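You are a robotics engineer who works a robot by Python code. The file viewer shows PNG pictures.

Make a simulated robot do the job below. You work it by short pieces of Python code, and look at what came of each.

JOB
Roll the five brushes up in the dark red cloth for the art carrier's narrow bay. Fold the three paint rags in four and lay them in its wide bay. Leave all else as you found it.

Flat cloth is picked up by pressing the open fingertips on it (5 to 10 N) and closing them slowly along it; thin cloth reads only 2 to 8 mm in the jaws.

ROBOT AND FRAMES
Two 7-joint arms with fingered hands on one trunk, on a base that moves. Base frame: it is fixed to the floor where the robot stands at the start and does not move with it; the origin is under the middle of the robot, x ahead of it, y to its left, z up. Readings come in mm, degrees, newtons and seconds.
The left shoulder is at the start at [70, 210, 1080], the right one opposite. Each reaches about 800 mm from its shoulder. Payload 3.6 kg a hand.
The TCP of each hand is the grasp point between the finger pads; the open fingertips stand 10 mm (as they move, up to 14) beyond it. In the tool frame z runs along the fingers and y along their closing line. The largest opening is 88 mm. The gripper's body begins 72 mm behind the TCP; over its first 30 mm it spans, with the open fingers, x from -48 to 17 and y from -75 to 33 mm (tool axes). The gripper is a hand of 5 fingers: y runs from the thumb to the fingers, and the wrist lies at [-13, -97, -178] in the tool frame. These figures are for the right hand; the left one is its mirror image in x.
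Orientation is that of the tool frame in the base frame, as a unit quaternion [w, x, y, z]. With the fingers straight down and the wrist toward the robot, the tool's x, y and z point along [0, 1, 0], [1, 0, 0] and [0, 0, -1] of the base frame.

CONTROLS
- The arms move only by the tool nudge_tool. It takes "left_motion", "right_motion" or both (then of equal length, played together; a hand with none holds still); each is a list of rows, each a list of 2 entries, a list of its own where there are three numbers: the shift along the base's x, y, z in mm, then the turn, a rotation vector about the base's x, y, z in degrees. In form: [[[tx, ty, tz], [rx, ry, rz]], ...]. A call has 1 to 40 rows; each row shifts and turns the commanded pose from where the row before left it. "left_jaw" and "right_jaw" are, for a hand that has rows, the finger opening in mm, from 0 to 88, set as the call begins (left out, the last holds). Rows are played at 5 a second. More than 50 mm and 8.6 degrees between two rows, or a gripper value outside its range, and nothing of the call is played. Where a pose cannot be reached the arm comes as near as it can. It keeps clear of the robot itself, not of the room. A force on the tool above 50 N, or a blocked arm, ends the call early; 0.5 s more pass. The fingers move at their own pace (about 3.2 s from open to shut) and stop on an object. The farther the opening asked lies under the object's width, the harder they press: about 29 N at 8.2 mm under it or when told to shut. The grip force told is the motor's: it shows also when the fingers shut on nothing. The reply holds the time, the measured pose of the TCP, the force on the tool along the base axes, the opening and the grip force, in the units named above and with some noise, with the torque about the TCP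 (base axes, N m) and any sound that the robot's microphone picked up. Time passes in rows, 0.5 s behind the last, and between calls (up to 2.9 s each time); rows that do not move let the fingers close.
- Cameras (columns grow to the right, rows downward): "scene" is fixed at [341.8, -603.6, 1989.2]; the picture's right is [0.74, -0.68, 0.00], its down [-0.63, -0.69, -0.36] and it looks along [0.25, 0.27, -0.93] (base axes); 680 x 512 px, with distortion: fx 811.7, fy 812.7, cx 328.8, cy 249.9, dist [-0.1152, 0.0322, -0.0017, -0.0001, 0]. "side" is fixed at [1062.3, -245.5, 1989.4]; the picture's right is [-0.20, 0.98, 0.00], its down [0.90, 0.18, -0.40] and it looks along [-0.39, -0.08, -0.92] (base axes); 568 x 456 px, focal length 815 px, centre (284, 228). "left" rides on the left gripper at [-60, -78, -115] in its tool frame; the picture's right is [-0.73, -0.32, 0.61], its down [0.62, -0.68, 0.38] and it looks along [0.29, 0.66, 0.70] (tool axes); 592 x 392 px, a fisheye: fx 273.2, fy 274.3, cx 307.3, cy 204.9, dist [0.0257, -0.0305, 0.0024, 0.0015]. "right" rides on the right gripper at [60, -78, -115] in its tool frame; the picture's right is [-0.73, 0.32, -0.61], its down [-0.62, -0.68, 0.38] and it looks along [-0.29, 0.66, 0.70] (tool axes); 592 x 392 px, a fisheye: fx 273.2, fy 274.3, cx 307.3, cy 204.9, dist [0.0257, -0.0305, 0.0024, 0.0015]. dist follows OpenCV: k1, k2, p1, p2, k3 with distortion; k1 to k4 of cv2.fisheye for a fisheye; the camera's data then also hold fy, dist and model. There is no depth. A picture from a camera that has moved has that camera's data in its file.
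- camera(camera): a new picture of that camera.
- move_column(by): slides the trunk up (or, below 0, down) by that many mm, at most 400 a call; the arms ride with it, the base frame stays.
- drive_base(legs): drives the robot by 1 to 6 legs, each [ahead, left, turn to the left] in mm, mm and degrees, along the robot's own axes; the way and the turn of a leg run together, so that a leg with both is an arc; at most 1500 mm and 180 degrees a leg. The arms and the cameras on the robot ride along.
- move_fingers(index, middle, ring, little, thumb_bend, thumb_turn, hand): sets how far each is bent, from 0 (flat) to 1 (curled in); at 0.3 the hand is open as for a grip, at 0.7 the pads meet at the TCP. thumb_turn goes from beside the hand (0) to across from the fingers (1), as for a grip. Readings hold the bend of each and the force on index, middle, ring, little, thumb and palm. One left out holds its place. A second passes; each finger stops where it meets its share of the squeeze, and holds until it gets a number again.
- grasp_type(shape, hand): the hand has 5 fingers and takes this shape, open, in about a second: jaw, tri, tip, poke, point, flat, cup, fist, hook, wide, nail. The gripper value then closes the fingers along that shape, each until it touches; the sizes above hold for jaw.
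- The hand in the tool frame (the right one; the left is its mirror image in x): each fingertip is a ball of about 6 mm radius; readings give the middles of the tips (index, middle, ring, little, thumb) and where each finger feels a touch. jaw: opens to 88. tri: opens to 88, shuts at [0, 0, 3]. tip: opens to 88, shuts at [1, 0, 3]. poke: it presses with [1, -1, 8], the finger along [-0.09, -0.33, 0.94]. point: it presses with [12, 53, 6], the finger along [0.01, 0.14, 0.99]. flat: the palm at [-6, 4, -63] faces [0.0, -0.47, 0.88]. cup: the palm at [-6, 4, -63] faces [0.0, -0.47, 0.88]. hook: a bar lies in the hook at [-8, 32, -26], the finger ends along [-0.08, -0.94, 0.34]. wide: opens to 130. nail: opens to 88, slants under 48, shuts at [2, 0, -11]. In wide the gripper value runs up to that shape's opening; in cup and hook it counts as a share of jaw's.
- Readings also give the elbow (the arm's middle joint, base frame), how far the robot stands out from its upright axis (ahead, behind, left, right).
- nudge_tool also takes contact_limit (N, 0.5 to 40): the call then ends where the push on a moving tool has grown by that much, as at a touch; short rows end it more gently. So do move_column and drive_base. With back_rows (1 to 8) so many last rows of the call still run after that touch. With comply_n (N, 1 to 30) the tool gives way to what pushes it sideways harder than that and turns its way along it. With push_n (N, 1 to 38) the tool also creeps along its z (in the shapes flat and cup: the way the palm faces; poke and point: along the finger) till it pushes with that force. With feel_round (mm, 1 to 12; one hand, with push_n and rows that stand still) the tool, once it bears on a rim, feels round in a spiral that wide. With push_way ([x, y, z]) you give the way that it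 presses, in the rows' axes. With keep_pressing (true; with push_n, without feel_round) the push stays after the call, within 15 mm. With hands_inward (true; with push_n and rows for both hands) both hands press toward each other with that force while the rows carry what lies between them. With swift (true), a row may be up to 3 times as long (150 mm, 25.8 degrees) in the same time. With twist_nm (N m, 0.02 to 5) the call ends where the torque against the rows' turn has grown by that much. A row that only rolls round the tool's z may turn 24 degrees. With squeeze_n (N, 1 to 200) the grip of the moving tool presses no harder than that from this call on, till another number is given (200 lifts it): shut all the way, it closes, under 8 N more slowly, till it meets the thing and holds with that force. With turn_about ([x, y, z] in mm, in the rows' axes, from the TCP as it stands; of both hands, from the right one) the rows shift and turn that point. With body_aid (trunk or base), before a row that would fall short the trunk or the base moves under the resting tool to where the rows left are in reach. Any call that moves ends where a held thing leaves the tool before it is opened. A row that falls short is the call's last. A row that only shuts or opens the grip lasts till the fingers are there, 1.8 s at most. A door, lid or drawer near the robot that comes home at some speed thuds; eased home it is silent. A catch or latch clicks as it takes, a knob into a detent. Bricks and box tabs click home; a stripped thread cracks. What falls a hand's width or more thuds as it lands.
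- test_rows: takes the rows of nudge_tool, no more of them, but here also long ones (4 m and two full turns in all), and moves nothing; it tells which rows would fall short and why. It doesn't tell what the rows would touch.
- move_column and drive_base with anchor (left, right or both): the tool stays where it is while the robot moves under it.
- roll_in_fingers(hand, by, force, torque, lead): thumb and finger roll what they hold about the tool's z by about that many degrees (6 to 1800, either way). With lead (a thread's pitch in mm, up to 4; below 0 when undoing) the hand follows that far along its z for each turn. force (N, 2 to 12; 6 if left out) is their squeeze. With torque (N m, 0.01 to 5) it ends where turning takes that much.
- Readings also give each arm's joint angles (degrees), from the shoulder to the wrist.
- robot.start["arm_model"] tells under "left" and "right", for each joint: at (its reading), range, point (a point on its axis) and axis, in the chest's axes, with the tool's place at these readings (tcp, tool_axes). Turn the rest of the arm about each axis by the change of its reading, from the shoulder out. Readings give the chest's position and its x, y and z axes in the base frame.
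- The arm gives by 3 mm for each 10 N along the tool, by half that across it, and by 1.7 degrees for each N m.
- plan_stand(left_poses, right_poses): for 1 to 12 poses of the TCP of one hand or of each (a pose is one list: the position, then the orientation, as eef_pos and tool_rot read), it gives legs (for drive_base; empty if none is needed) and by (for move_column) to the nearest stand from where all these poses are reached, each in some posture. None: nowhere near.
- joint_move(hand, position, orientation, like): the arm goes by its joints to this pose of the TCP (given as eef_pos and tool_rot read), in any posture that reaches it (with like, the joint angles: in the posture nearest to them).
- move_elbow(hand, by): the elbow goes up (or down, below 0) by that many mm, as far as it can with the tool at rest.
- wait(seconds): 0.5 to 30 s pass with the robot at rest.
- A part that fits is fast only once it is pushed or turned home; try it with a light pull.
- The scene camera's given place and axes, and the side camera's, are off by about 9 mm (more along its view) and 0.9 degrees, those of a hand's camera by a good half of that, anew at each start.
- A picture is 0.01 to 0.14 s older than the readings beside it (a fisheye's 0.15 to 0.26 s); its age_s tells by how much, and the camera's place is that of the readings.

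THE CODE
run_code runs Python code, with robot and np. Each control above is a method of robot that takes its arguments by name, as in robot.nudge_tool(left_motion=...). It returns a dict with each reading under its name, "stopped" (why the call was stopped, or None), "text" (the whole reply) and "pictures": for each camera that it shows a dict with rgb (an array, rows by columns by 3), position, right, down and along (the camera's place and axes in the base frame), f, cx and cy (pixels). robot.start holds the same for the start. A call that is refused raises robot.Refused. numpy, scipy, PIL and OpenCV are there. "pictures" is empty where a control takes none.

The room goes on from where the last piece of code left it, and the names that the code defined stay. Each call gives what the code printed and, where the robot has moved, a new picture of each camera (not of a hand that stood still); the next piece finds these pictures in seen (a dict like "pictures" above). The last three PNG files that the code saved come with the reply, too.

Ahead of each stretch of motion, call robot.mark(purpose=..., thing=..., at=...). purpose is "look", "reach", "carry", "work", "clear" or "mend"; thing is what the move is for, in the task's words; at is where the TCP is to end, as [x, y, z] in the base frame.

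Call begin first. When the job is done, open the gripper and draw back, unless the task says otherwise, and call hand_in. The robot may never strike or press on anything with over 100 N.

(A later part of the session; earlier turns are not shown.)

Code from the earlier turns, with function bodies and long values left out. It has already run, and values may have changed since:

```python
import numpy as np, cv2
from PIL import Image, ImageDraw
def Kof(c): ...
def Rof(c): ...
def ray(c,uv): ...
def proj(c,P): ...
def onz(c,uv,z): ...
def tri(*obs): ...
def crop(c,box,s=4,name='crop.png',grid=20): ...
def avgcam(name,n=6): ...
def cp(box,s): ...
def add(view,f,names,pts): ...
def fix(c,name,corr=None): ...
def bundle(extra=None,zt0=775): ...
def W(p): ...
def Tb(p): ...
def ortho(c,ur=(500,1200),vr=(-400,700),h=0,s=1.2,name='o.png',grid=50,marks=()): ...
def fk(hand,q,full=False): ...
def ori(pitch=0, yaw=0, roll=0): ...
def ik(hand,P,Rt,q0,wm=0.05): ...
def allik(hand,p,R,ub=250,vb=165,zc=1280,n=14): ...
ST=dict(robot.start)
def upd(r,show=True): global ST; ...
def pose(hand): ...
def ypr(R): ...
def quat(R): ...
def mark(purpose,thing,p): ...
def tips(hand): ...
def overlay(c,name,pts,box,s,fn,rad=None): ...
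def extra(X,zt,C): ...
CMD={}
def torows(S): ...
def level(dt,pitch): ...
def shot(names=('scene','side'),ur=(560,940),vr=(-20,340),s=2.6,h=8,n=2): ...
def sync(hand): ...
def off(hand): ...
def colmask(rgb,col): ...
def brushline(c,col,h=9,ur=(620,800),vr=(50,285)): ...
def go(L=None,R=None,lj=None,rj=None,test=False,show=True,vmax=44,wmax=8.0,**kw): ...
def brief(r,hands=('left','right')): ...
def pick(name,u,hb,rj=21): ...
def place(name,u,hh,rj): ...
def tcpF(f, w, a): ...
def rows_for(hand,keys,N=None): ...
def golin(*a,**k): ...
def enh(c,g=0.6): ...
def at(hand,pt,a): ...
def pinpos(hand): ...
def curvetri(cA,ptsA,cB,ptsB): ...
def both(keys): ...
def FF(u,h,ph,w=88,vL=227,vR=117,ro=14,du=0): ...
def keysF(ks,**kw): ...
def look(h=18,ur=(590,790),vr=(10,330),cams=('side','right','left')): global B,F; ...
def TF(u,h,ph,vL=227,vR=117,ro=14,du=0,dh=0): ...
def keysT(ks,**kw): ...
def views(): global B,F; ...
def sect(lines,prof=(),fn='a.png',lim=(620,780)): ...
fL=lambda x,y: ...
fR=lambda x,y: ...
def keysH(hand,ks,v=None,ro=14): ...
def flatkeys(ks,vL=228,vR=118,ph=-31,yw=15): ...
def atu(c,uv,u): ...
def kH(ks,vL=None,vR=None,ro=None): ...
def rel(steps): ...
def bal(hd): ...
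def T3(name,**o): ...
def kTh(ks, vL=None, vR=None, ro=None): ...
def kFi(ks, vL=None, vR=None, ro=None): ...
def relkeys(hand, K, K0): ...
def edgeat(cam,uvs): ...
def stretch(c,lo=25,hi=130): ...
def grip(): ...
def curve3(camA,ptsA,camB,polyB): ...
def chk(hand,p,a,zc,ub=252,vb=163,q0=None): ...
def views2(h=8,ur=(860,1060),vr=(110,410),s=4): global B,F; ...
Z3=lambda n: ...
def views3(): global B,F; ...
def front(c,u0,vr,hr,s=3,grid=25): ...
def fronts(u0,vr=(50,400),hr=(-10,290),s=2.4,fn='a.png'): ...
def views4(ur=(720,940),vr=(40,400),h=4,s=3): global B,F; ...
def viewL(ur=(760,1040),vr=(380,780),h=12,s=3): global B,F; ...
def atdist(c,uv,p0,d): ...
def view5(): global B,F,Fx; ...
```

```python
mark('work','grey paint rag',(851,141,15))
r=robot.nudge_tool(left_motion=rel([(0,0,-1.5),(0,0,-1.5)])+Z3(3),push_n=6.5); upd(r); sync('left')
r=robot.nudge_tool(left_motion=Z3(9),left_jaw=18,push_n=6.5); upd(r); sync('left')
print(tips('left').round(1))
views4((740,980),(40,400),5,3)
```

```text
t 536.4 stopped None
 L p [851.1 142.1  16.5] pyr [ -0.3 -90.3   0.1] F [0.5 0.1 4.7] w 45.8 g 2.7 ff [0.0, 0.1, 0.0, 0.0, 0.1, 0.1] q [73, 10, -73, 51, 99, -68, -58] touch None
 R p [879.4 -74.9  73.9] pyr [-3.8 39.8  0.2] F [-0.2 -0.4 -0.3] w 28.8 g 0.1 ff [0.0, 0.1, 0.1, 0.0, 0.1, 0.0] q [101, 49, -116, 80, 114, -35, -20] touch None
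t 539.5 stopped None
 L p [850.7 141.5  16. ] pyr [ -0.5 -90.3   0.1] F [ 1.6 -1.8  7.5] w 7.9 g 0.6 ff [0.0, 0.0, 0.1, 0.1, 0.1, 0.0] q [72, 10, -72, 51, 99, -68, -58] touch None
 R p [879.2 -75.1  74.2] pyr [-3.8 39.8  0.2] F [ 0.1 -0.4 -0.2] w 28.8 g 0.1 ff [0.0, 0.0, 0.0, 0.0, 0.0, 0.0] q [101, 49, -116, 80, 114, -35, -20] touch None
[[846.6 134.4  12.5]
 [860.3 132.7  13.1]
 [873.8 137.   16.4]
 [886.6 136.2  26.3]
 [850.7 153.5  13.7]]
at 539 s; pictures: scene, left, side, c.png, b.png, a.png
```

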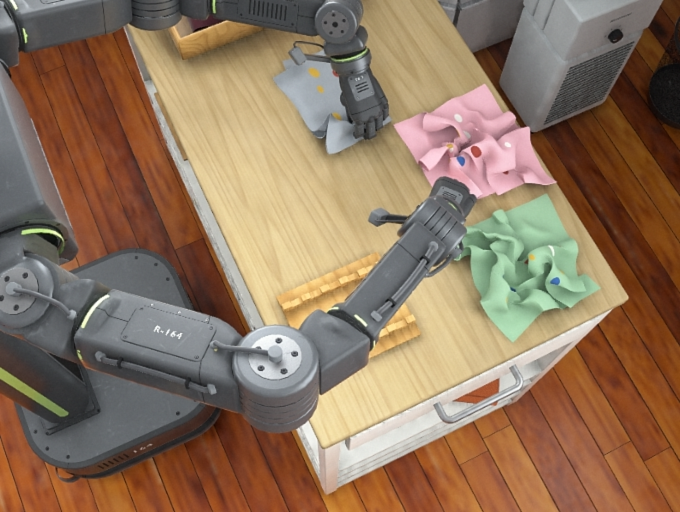

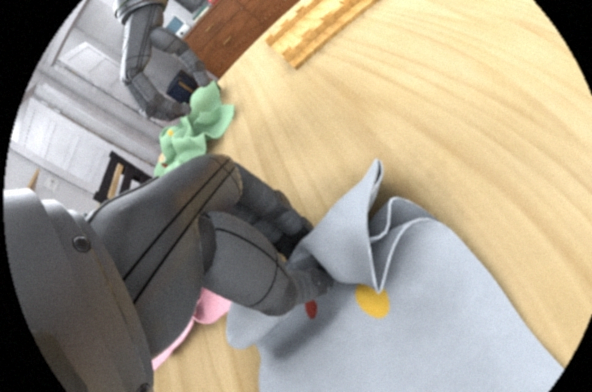

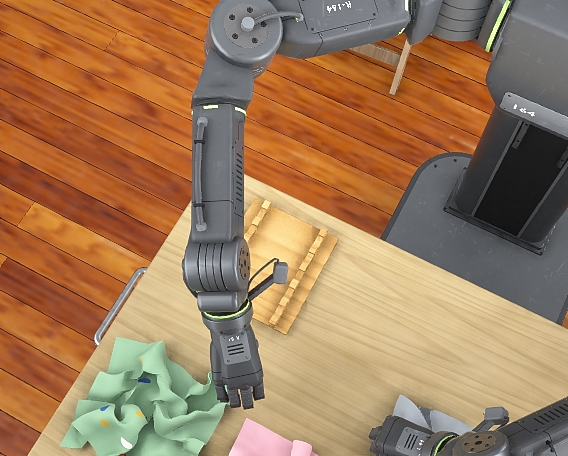

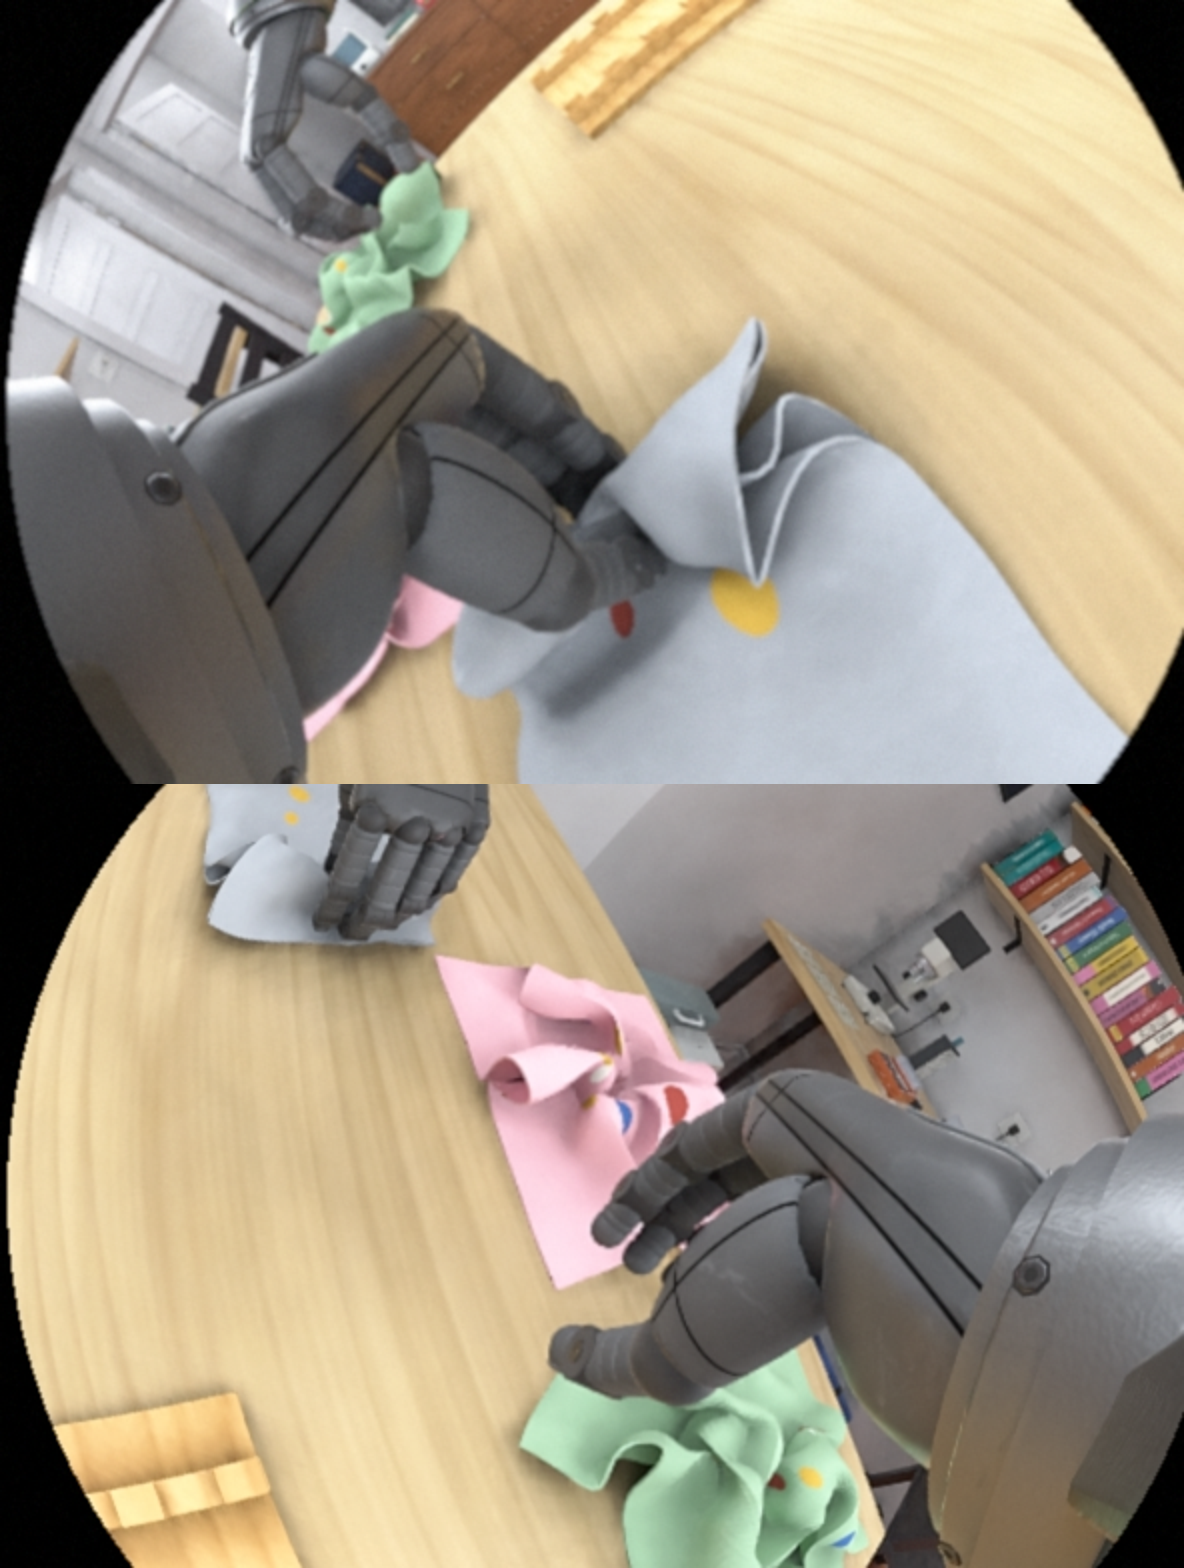

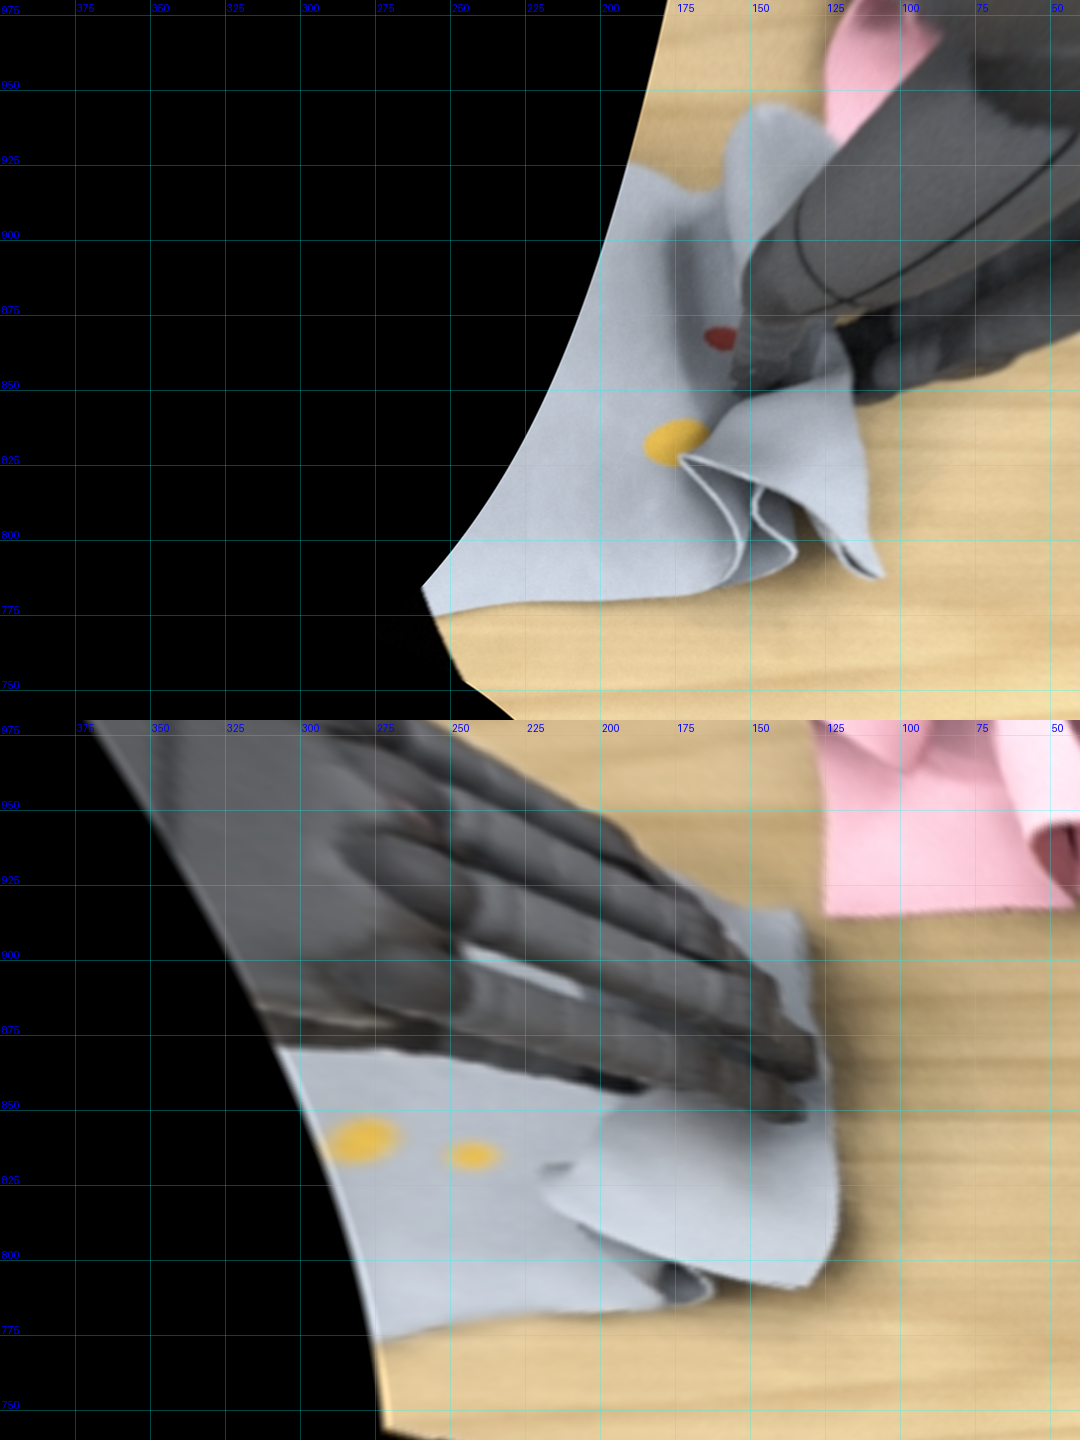

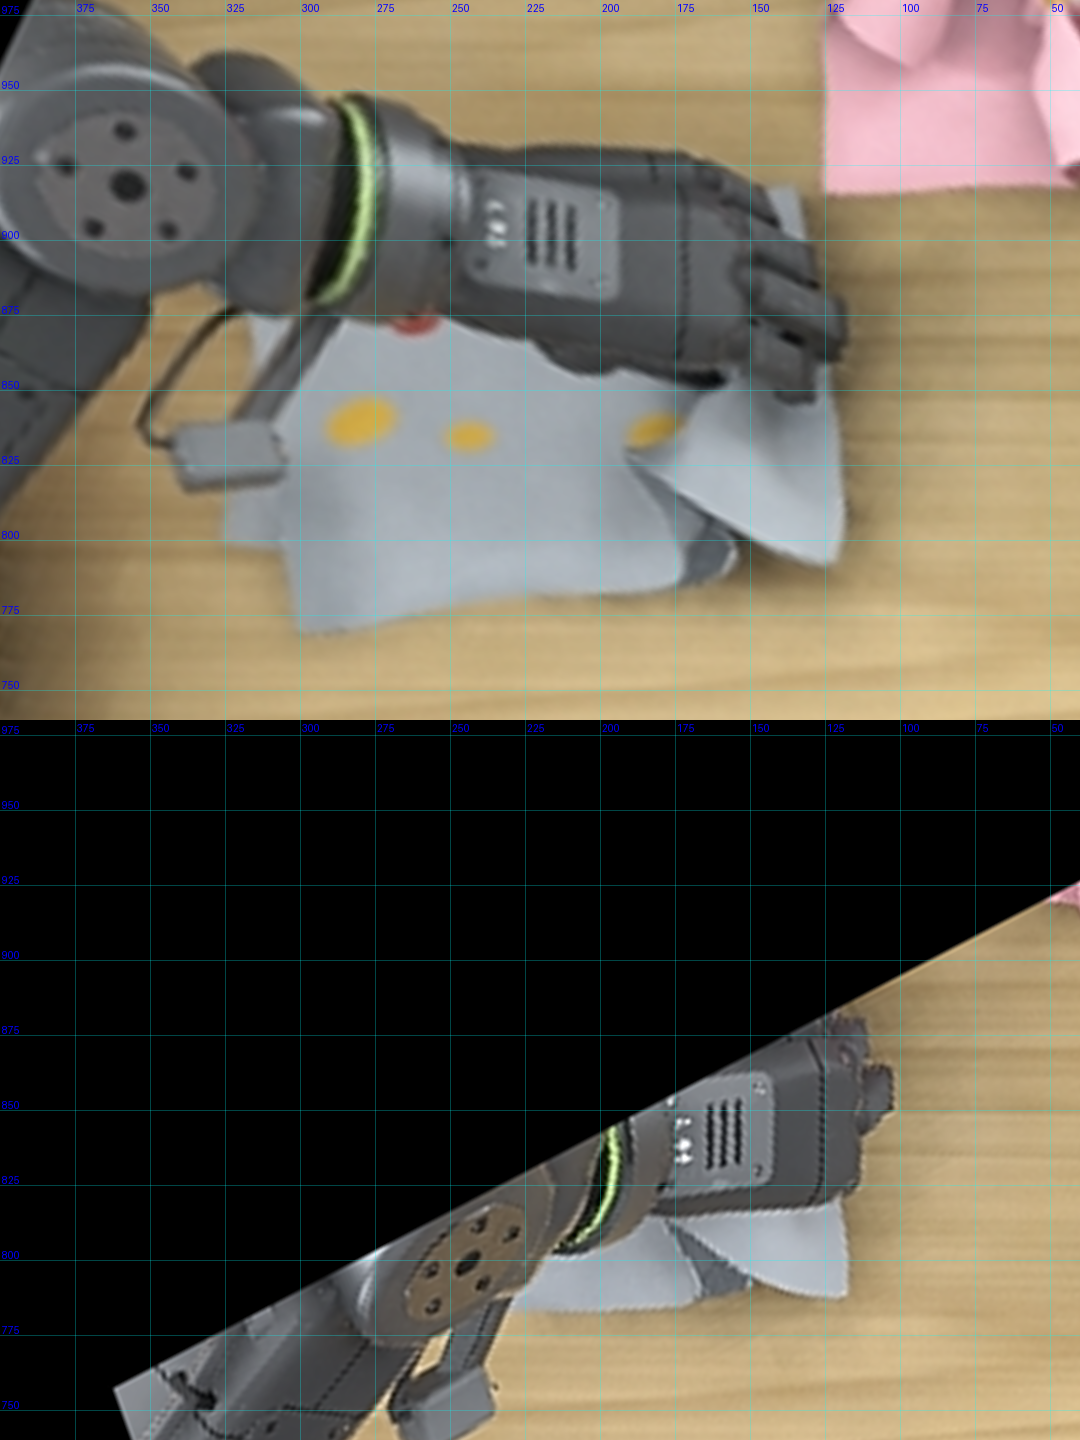

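```python
r=robot.nudge_tool(left_motion=rel([(0,0,.7),(0,0,.7)])+Z3(4),left_jaw=0); upd(r); sync('left')
mark('carry','grey paint rag',(851,190,130))
r=go(L=[(2,(851,142,28),(-.5,-90,0)),(5,(851,155,70),(-4,-88,0)),(8,(851,190,130),(-10,-80,0))])
views4((740,980),(40,400),5,3)
```

```text
t 541.2 stopped None
 L p [851.3 141.3  17.3] pyr [ -0.4 -90.3  -0.1] F [ 0.5 -0.6  8.3] w 0.0 g 29.5 ff [0.1, 0.1, 0.0, 0.0, 0.1, 0.0] q [72, 10, -72, 51, 99, -68, -58] touch None
 R p [879.2 -75.1  74.1] pyr [-3.9 39.7  0.1] F [ 0.6 -0.3  0. ] w 28.8 g 0.1 ff [0.1, 0.1, 0.0, 0.0, 0.1, 0.0] q [101, 49, -116, 80, 114, -35, -20] touch None
t 544.1 stopped None
 L p [850.9 190.8 130.7] pyr [ -9.9 -79.7  -0.1] F [ 0.8 -0.6  0.7] w 0.0 g 28.6 ff [0.0, 0.0, 0.2, 0.1, 0.1, 0.1] q [76, 26, -65, 72, 102, -66, -42] touch None
at 544 s; pictures: scene, left, side, c.png, b.png, a.png
```

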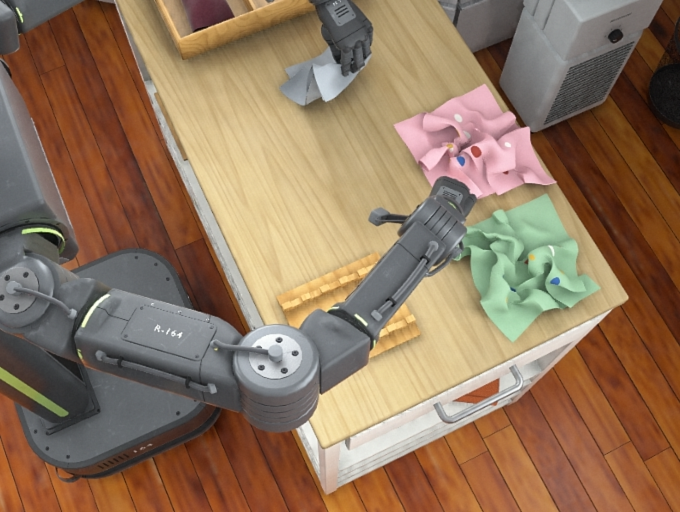

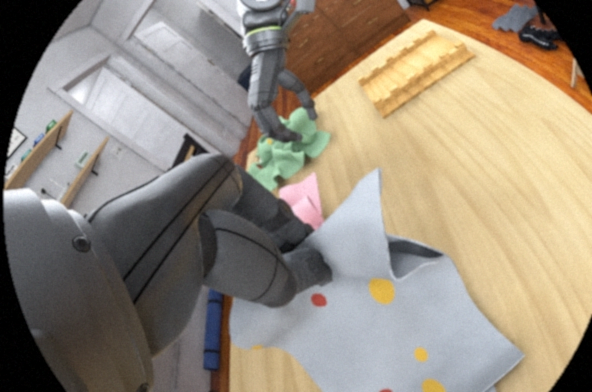

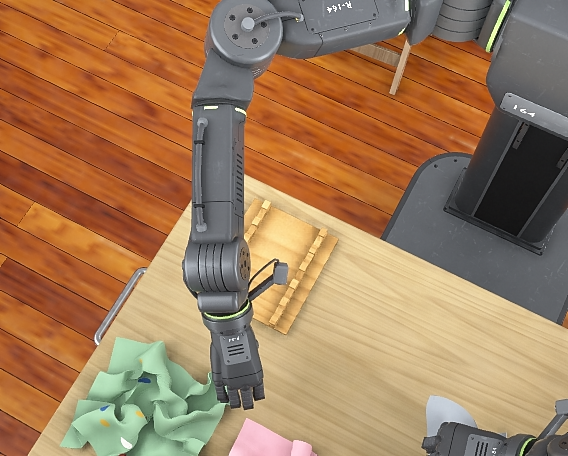

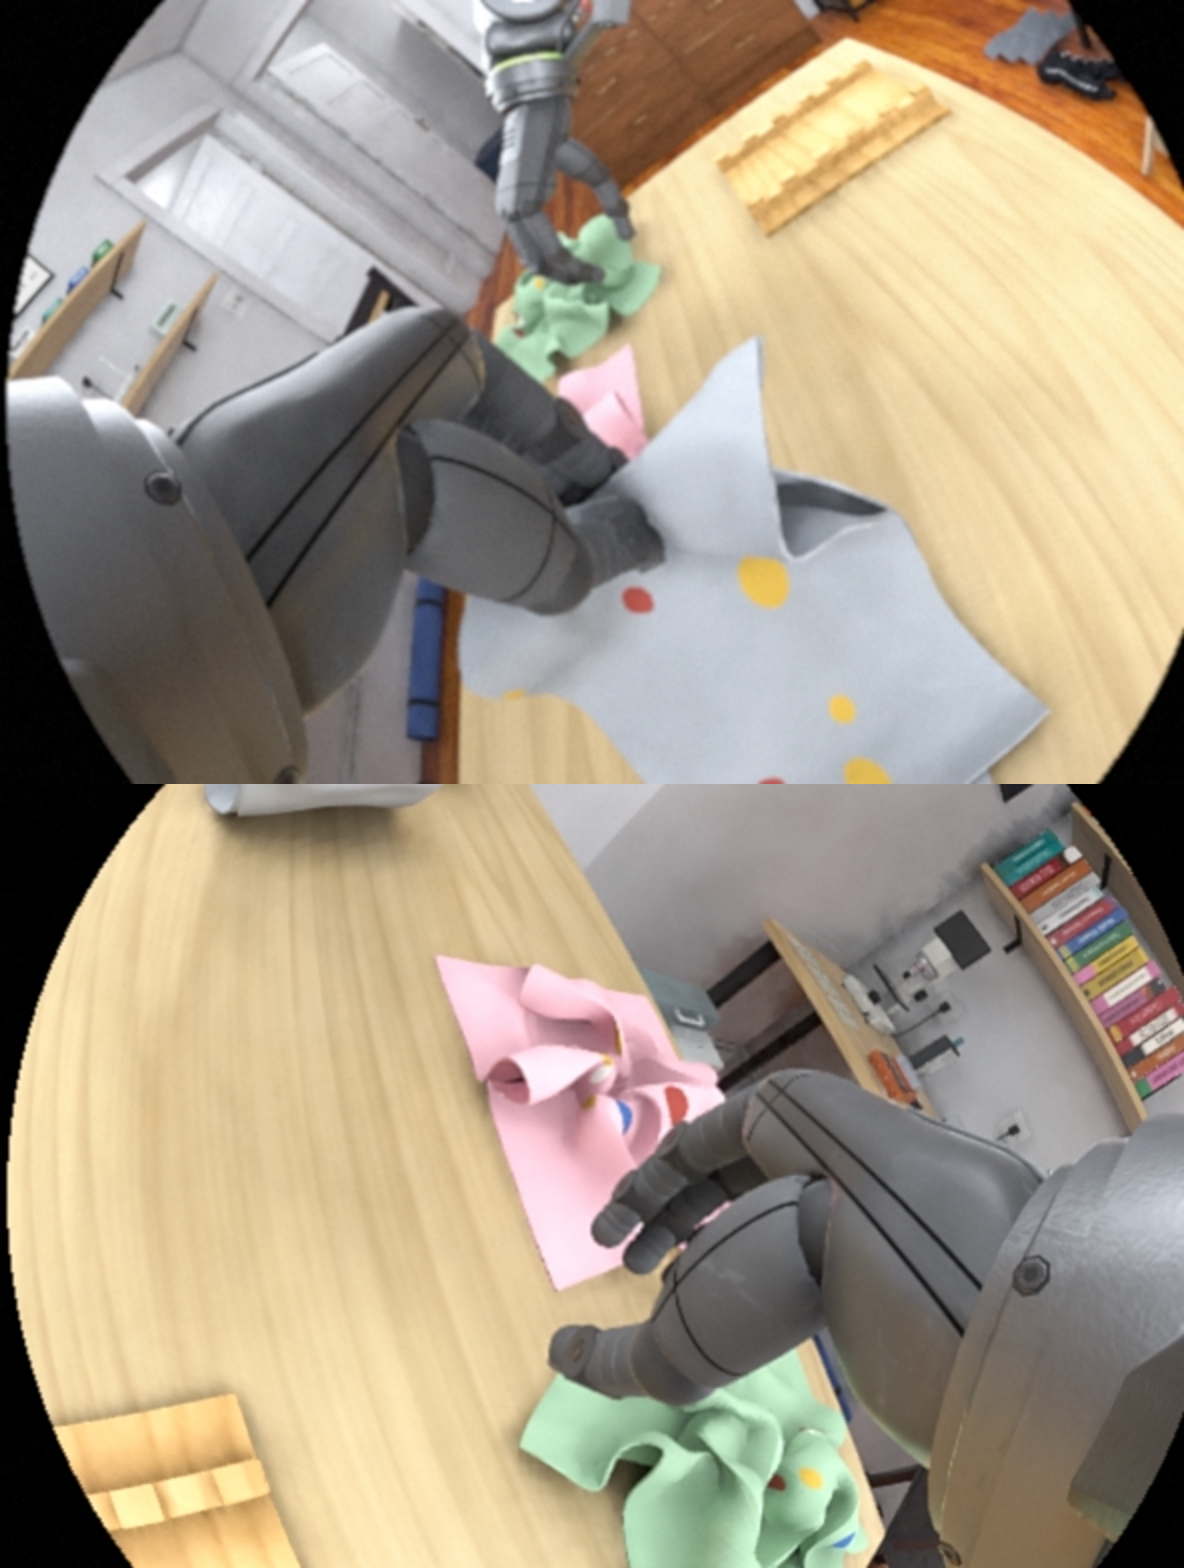

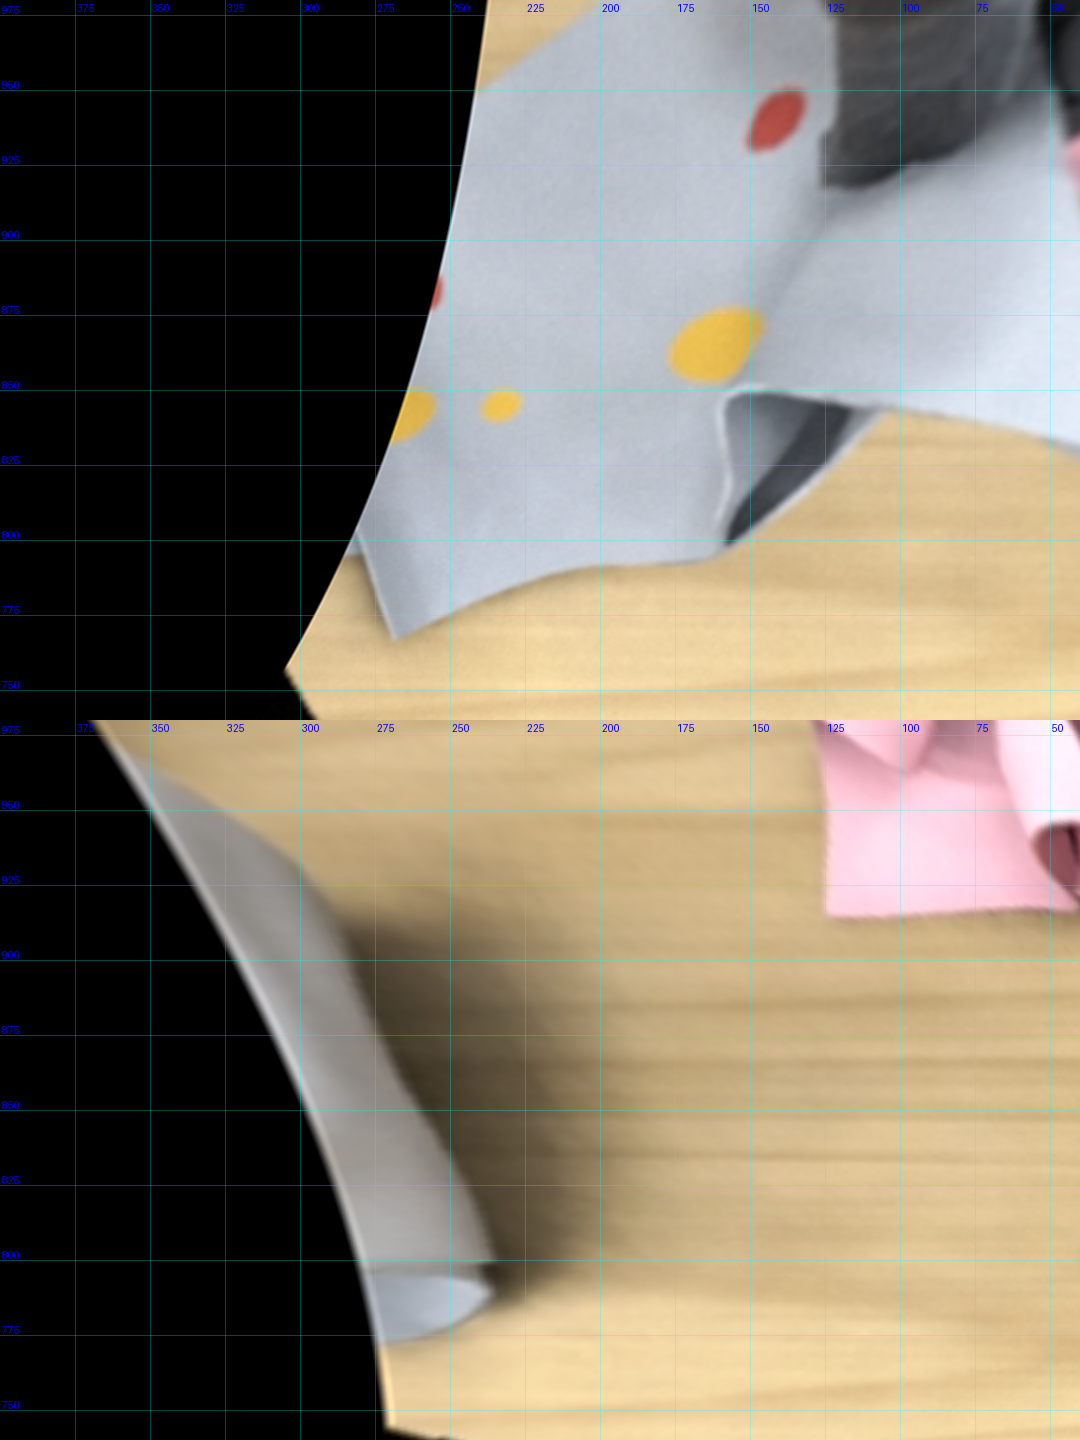

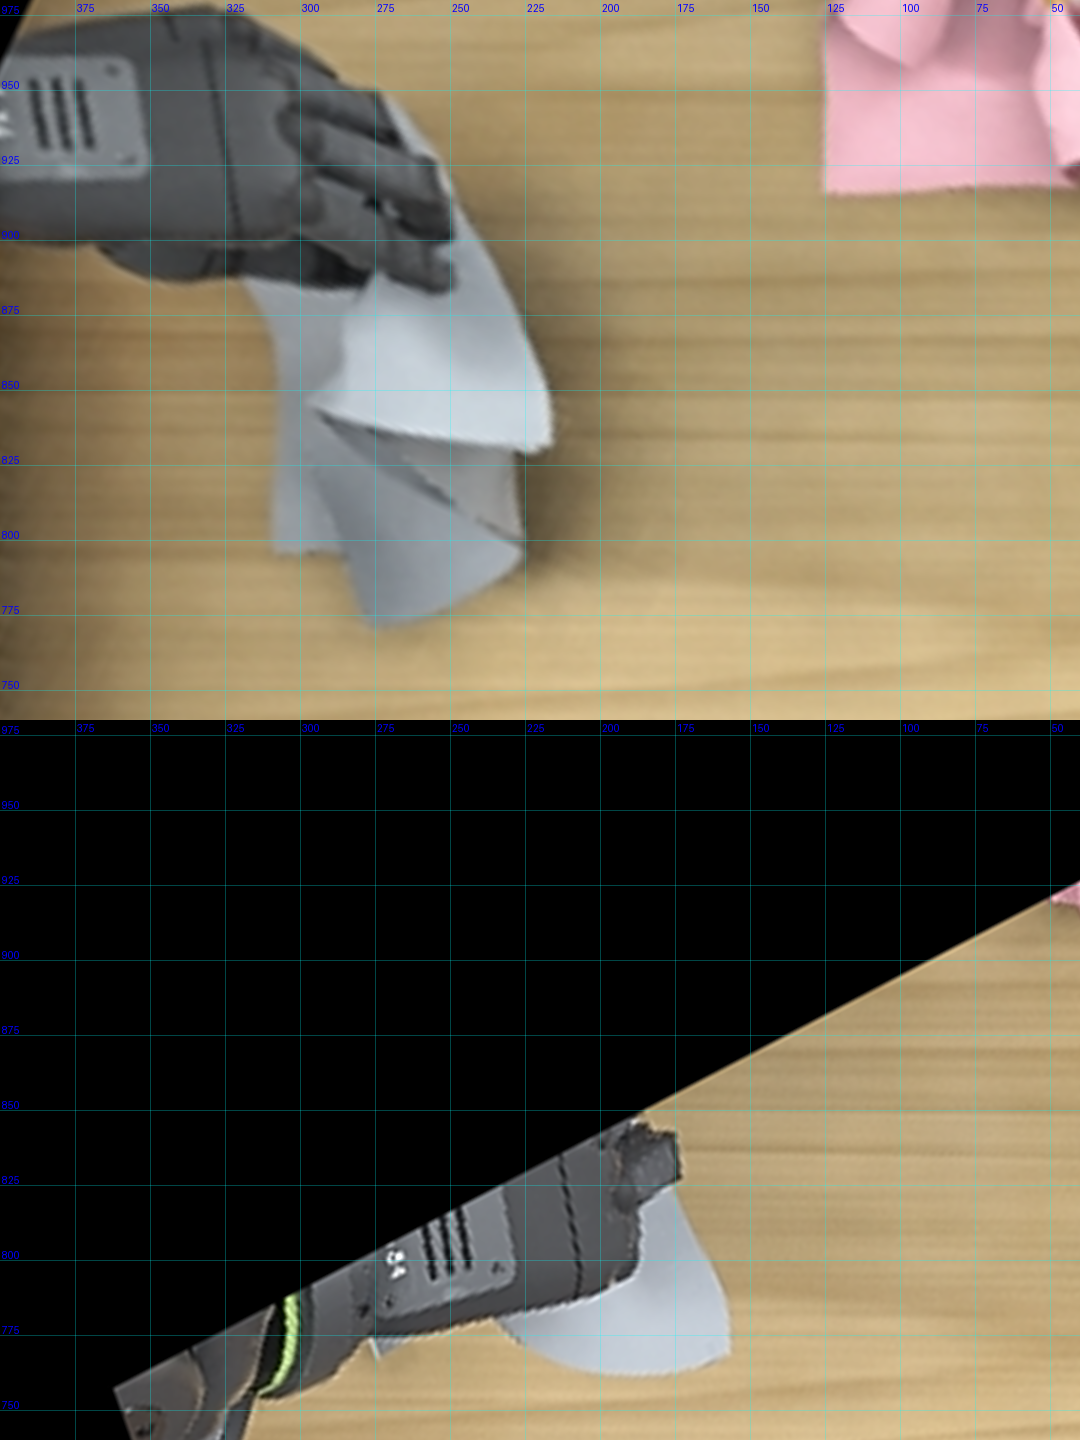

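```python
print(ST['chest position'] if 'chest position' in ST else [k for k in ST if 'chest' in k])
zc=1092
for p,a in [((900,300,300),(-25,-30,0)),((950,450,310),(-30,0,0)),((975,650,300),(-30,0,0)),((975,650,300),(-20,0,0)),((975,650,240),(-20,0,0)),((975,650,240),(-10,0,0)),((900,650,170),(-10,0,0)),((830,650,120),(-10,0,0)),((830,650,120),(0,0,0)),((880,650,90),(-10,0,0)),((930,650,50),(-10,0,0)),((945,650,45),(-10,0,0)),((945,650,45),(-20,0,0)),((960,650,45),(-20,0,0))]:
    q,e,mg=chk('left',p,a,zc); print(p,a,np.round(q),np.round(e,1),np.round(mg,1))
```

```text
[291.6, 80.4, 1086.9]
(900, 300, 300) (-25, -30, 0) [ 95.  45. -75.  91.  75. -49.  21.] 0.0 31.8
(950, 450, 310) (-30, 0, 0) [ 95.  51. -76.  85.  51. -53.  42.] 0.0 27.5
(975, 650, 300) (-30, 0, 0) [ 85.  49. -48.  47.  71. -49. -12.] 0.0 32.3
(975, 650, 300) (-20, 0, 0) [100.  41. -67.  27.  84. -55. -20.] 0.0 24.6
(975, 650, 240) (-20, 0, 0) [ 87.  45. -55.  38.  75. -52. -15.] 0.0 29.1
(975, 650, 240) (-10, 0, 0) [ 97.  32. -48.  11.  65. -59. -27.] 6.3 9.1
(900, 650, 170) (-10, 0, 0) [ 75.  61. -58.  64.  75. -57.  -1.] 0.0 24.3
(830, 650, 120) (-10, 0, 0) [ 42.  71. -30.  85.  70. -55.   6.] 0.0 26.1
(830, 650, 120) (0, 0, 0) [ 67.  70. -57.  77.  77. -62.   5.] 0.0 19.3
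(880, 650, 90) (-10, 0, 0) [ 60.  64. -53.  70.  74. -47.   2.] 0.0 33.5
(930, 650, 50) (-10, 0, 0) [ 65.  51. -56.  49.  77. -43. -11.] 0.0 37.8
(945, 650, 45) (-10, 0, 0) [ 67.  46. -54.  39.  78. -43. -17.] 0.0 37.3
(945, 650, 45) (-20, 0, 0) [ 54.  49. -40.  51.  72. -35. -15.] 0.0 45.8
(960, 650, 45) (-20, 0, 0) [ 57.  44. -37.  43.  72. -36. -22.] 0.0 40.7
at 544 s; pictures: none, as the robot has not moved
```

```python
K=[(3,(860,230,205),(-16,-62,0)),(7,(885,285,290),(-22,-32,0)),(11,(905,340,318),(-22,-4,0))]
r=go(L=K,test=True)
if 'every row' in r['text']:
    mark('carry','grey paint rag',K[-1][1])
    r=go(L=K)
    B={k:avgcam(k,3) for k in ('left','right','scene','side')}; F={k:fix(B[k],k) for k in B}
    Image.fromarray(enh(B['left'],.9)['rgb']).resize((1480,980),Image.BICUBIC).save('c.png')
    crop(B['scene'],(200,0,460,160),4,'a.png',20)
```

```text
13 every row is in reach
left fingertips at the last pose, as now bent (base frame): [[970.0, 49.0, 1113.0], [973.0, 62.0, 1113.0], [973.0, 79.0, 1113.0], [975.0, 91.0, 1124.0], [959.0, 58.0, 1110.0]]
t 547.2 stopped None
 L p [905.  340.8 318.5] pyr [-21.8  -4.   -0.1] F [ 0.6 -0.  -0.2] w 0.0 g 28.7 ff [0.0, 0.0, 0.0, 0.0, 0.1, 0.0] q [98, 42, -72, 93, 54, -72, 47] touch None
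at 548 s; pictures: scene, left, side, c.png, a.png
```

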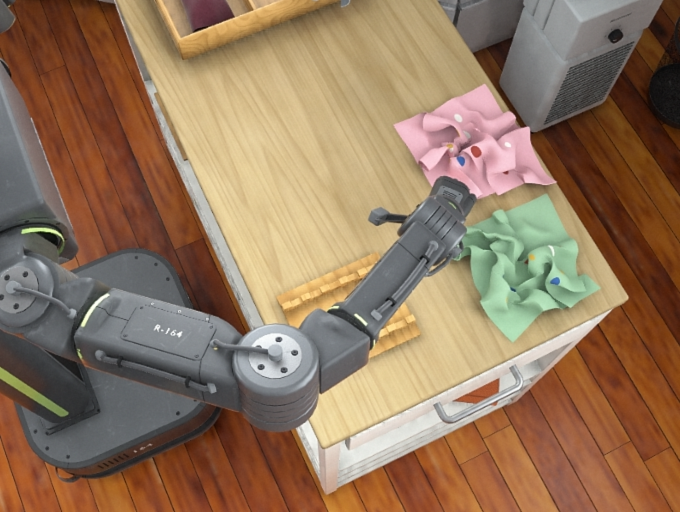

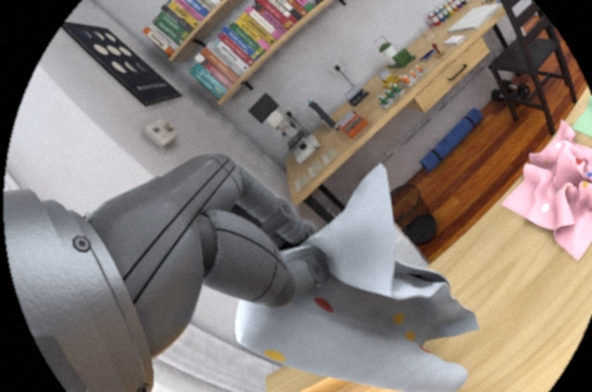

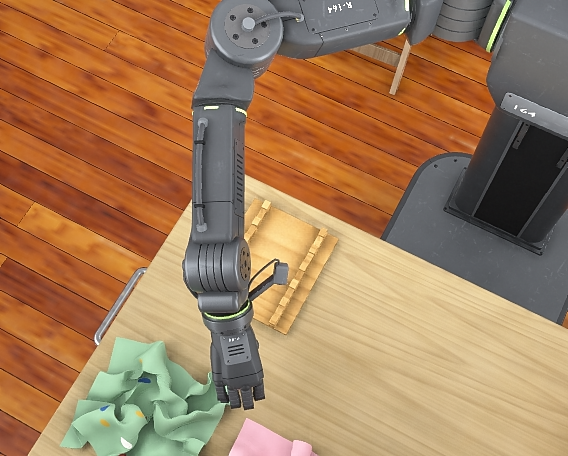

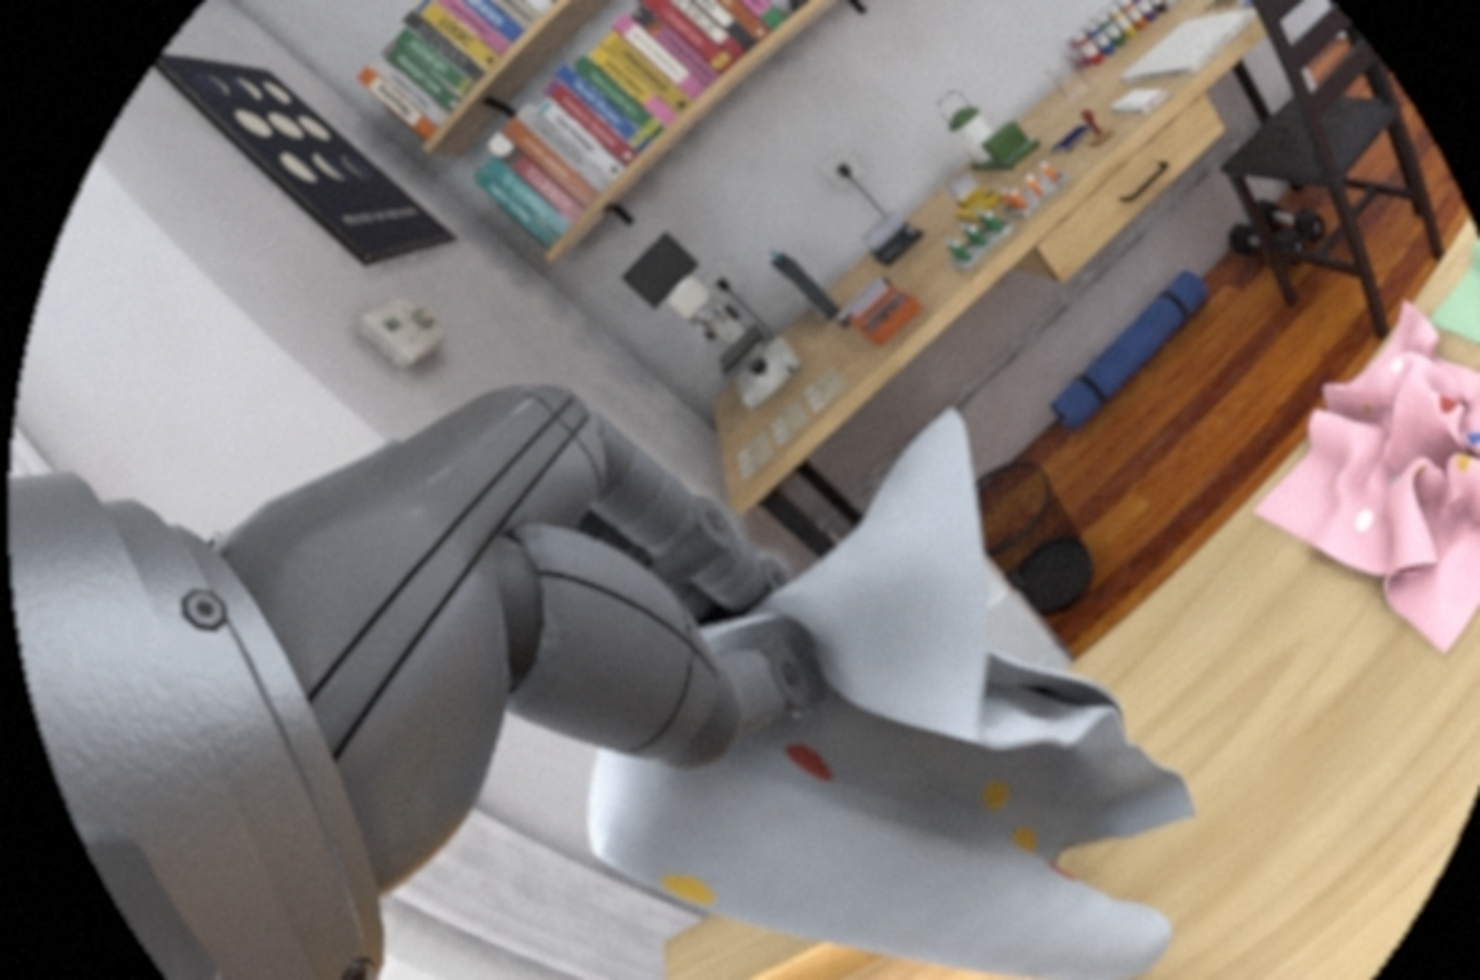

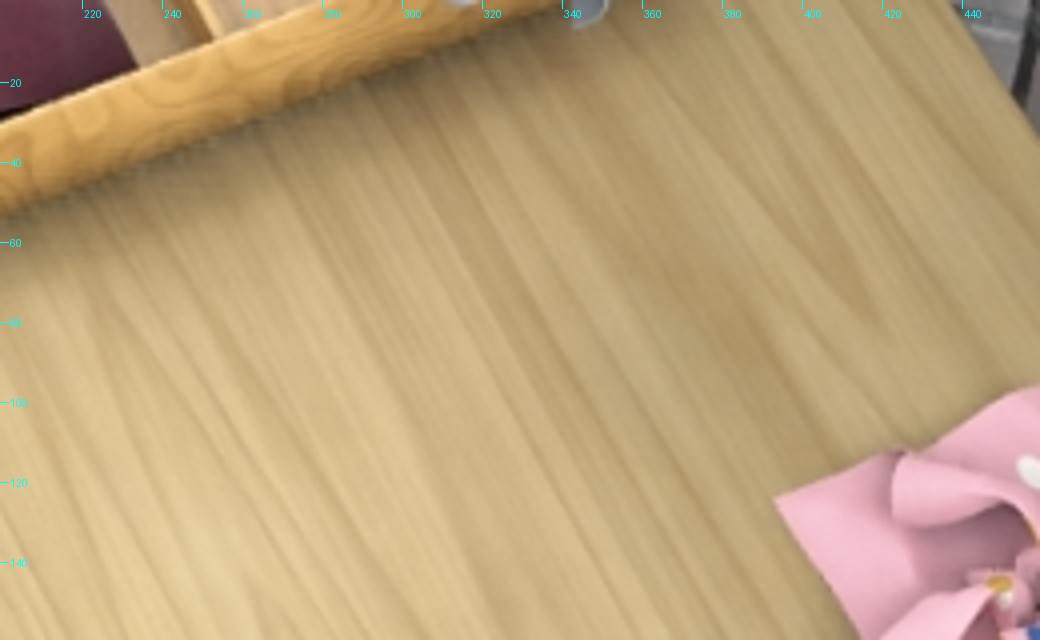

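```python
p0=pose('left')[0]
for nm,uv,d in [('crease corner',(468,372),240),('open corner',(478,326),245),('mid',(423,342),232),('back',(450,288),245),('top crease',(237,335),75),('top open',(392,294),75),('tail corner',(381,164),75)]:
    print(nm,np.round(atdist(F['left'],uv,p0,d)))
B['right']=avgcam('right',3)
Image.fromarray(enh(B['right'],.9)['rgb']).resize((1184,784),Image.BICUBIC).save('b.png')
crop(B['left'],(340,220,520,392),6,'a.png',20)
```

```text
crease corner [[758. 275. 496.]
 [884. 332.  80.]]
open corner [[745. 286. 496.]
 [925. 295.  79.]]
mid [[748. 271. 474.]
 [947. 359.  91.]]
back [[732. 287. 483.]
 [987. 296.  92.]]
top crease [[841. 348. 357.]
 [902. 415. 311.]]
top open [[841. 305. 333.]
 [913. 327. 245.]]
tail corner [[873. 281. 351.]
 [941. 275. 314.]]
at 548 s; pictures: b.png, a.png
```

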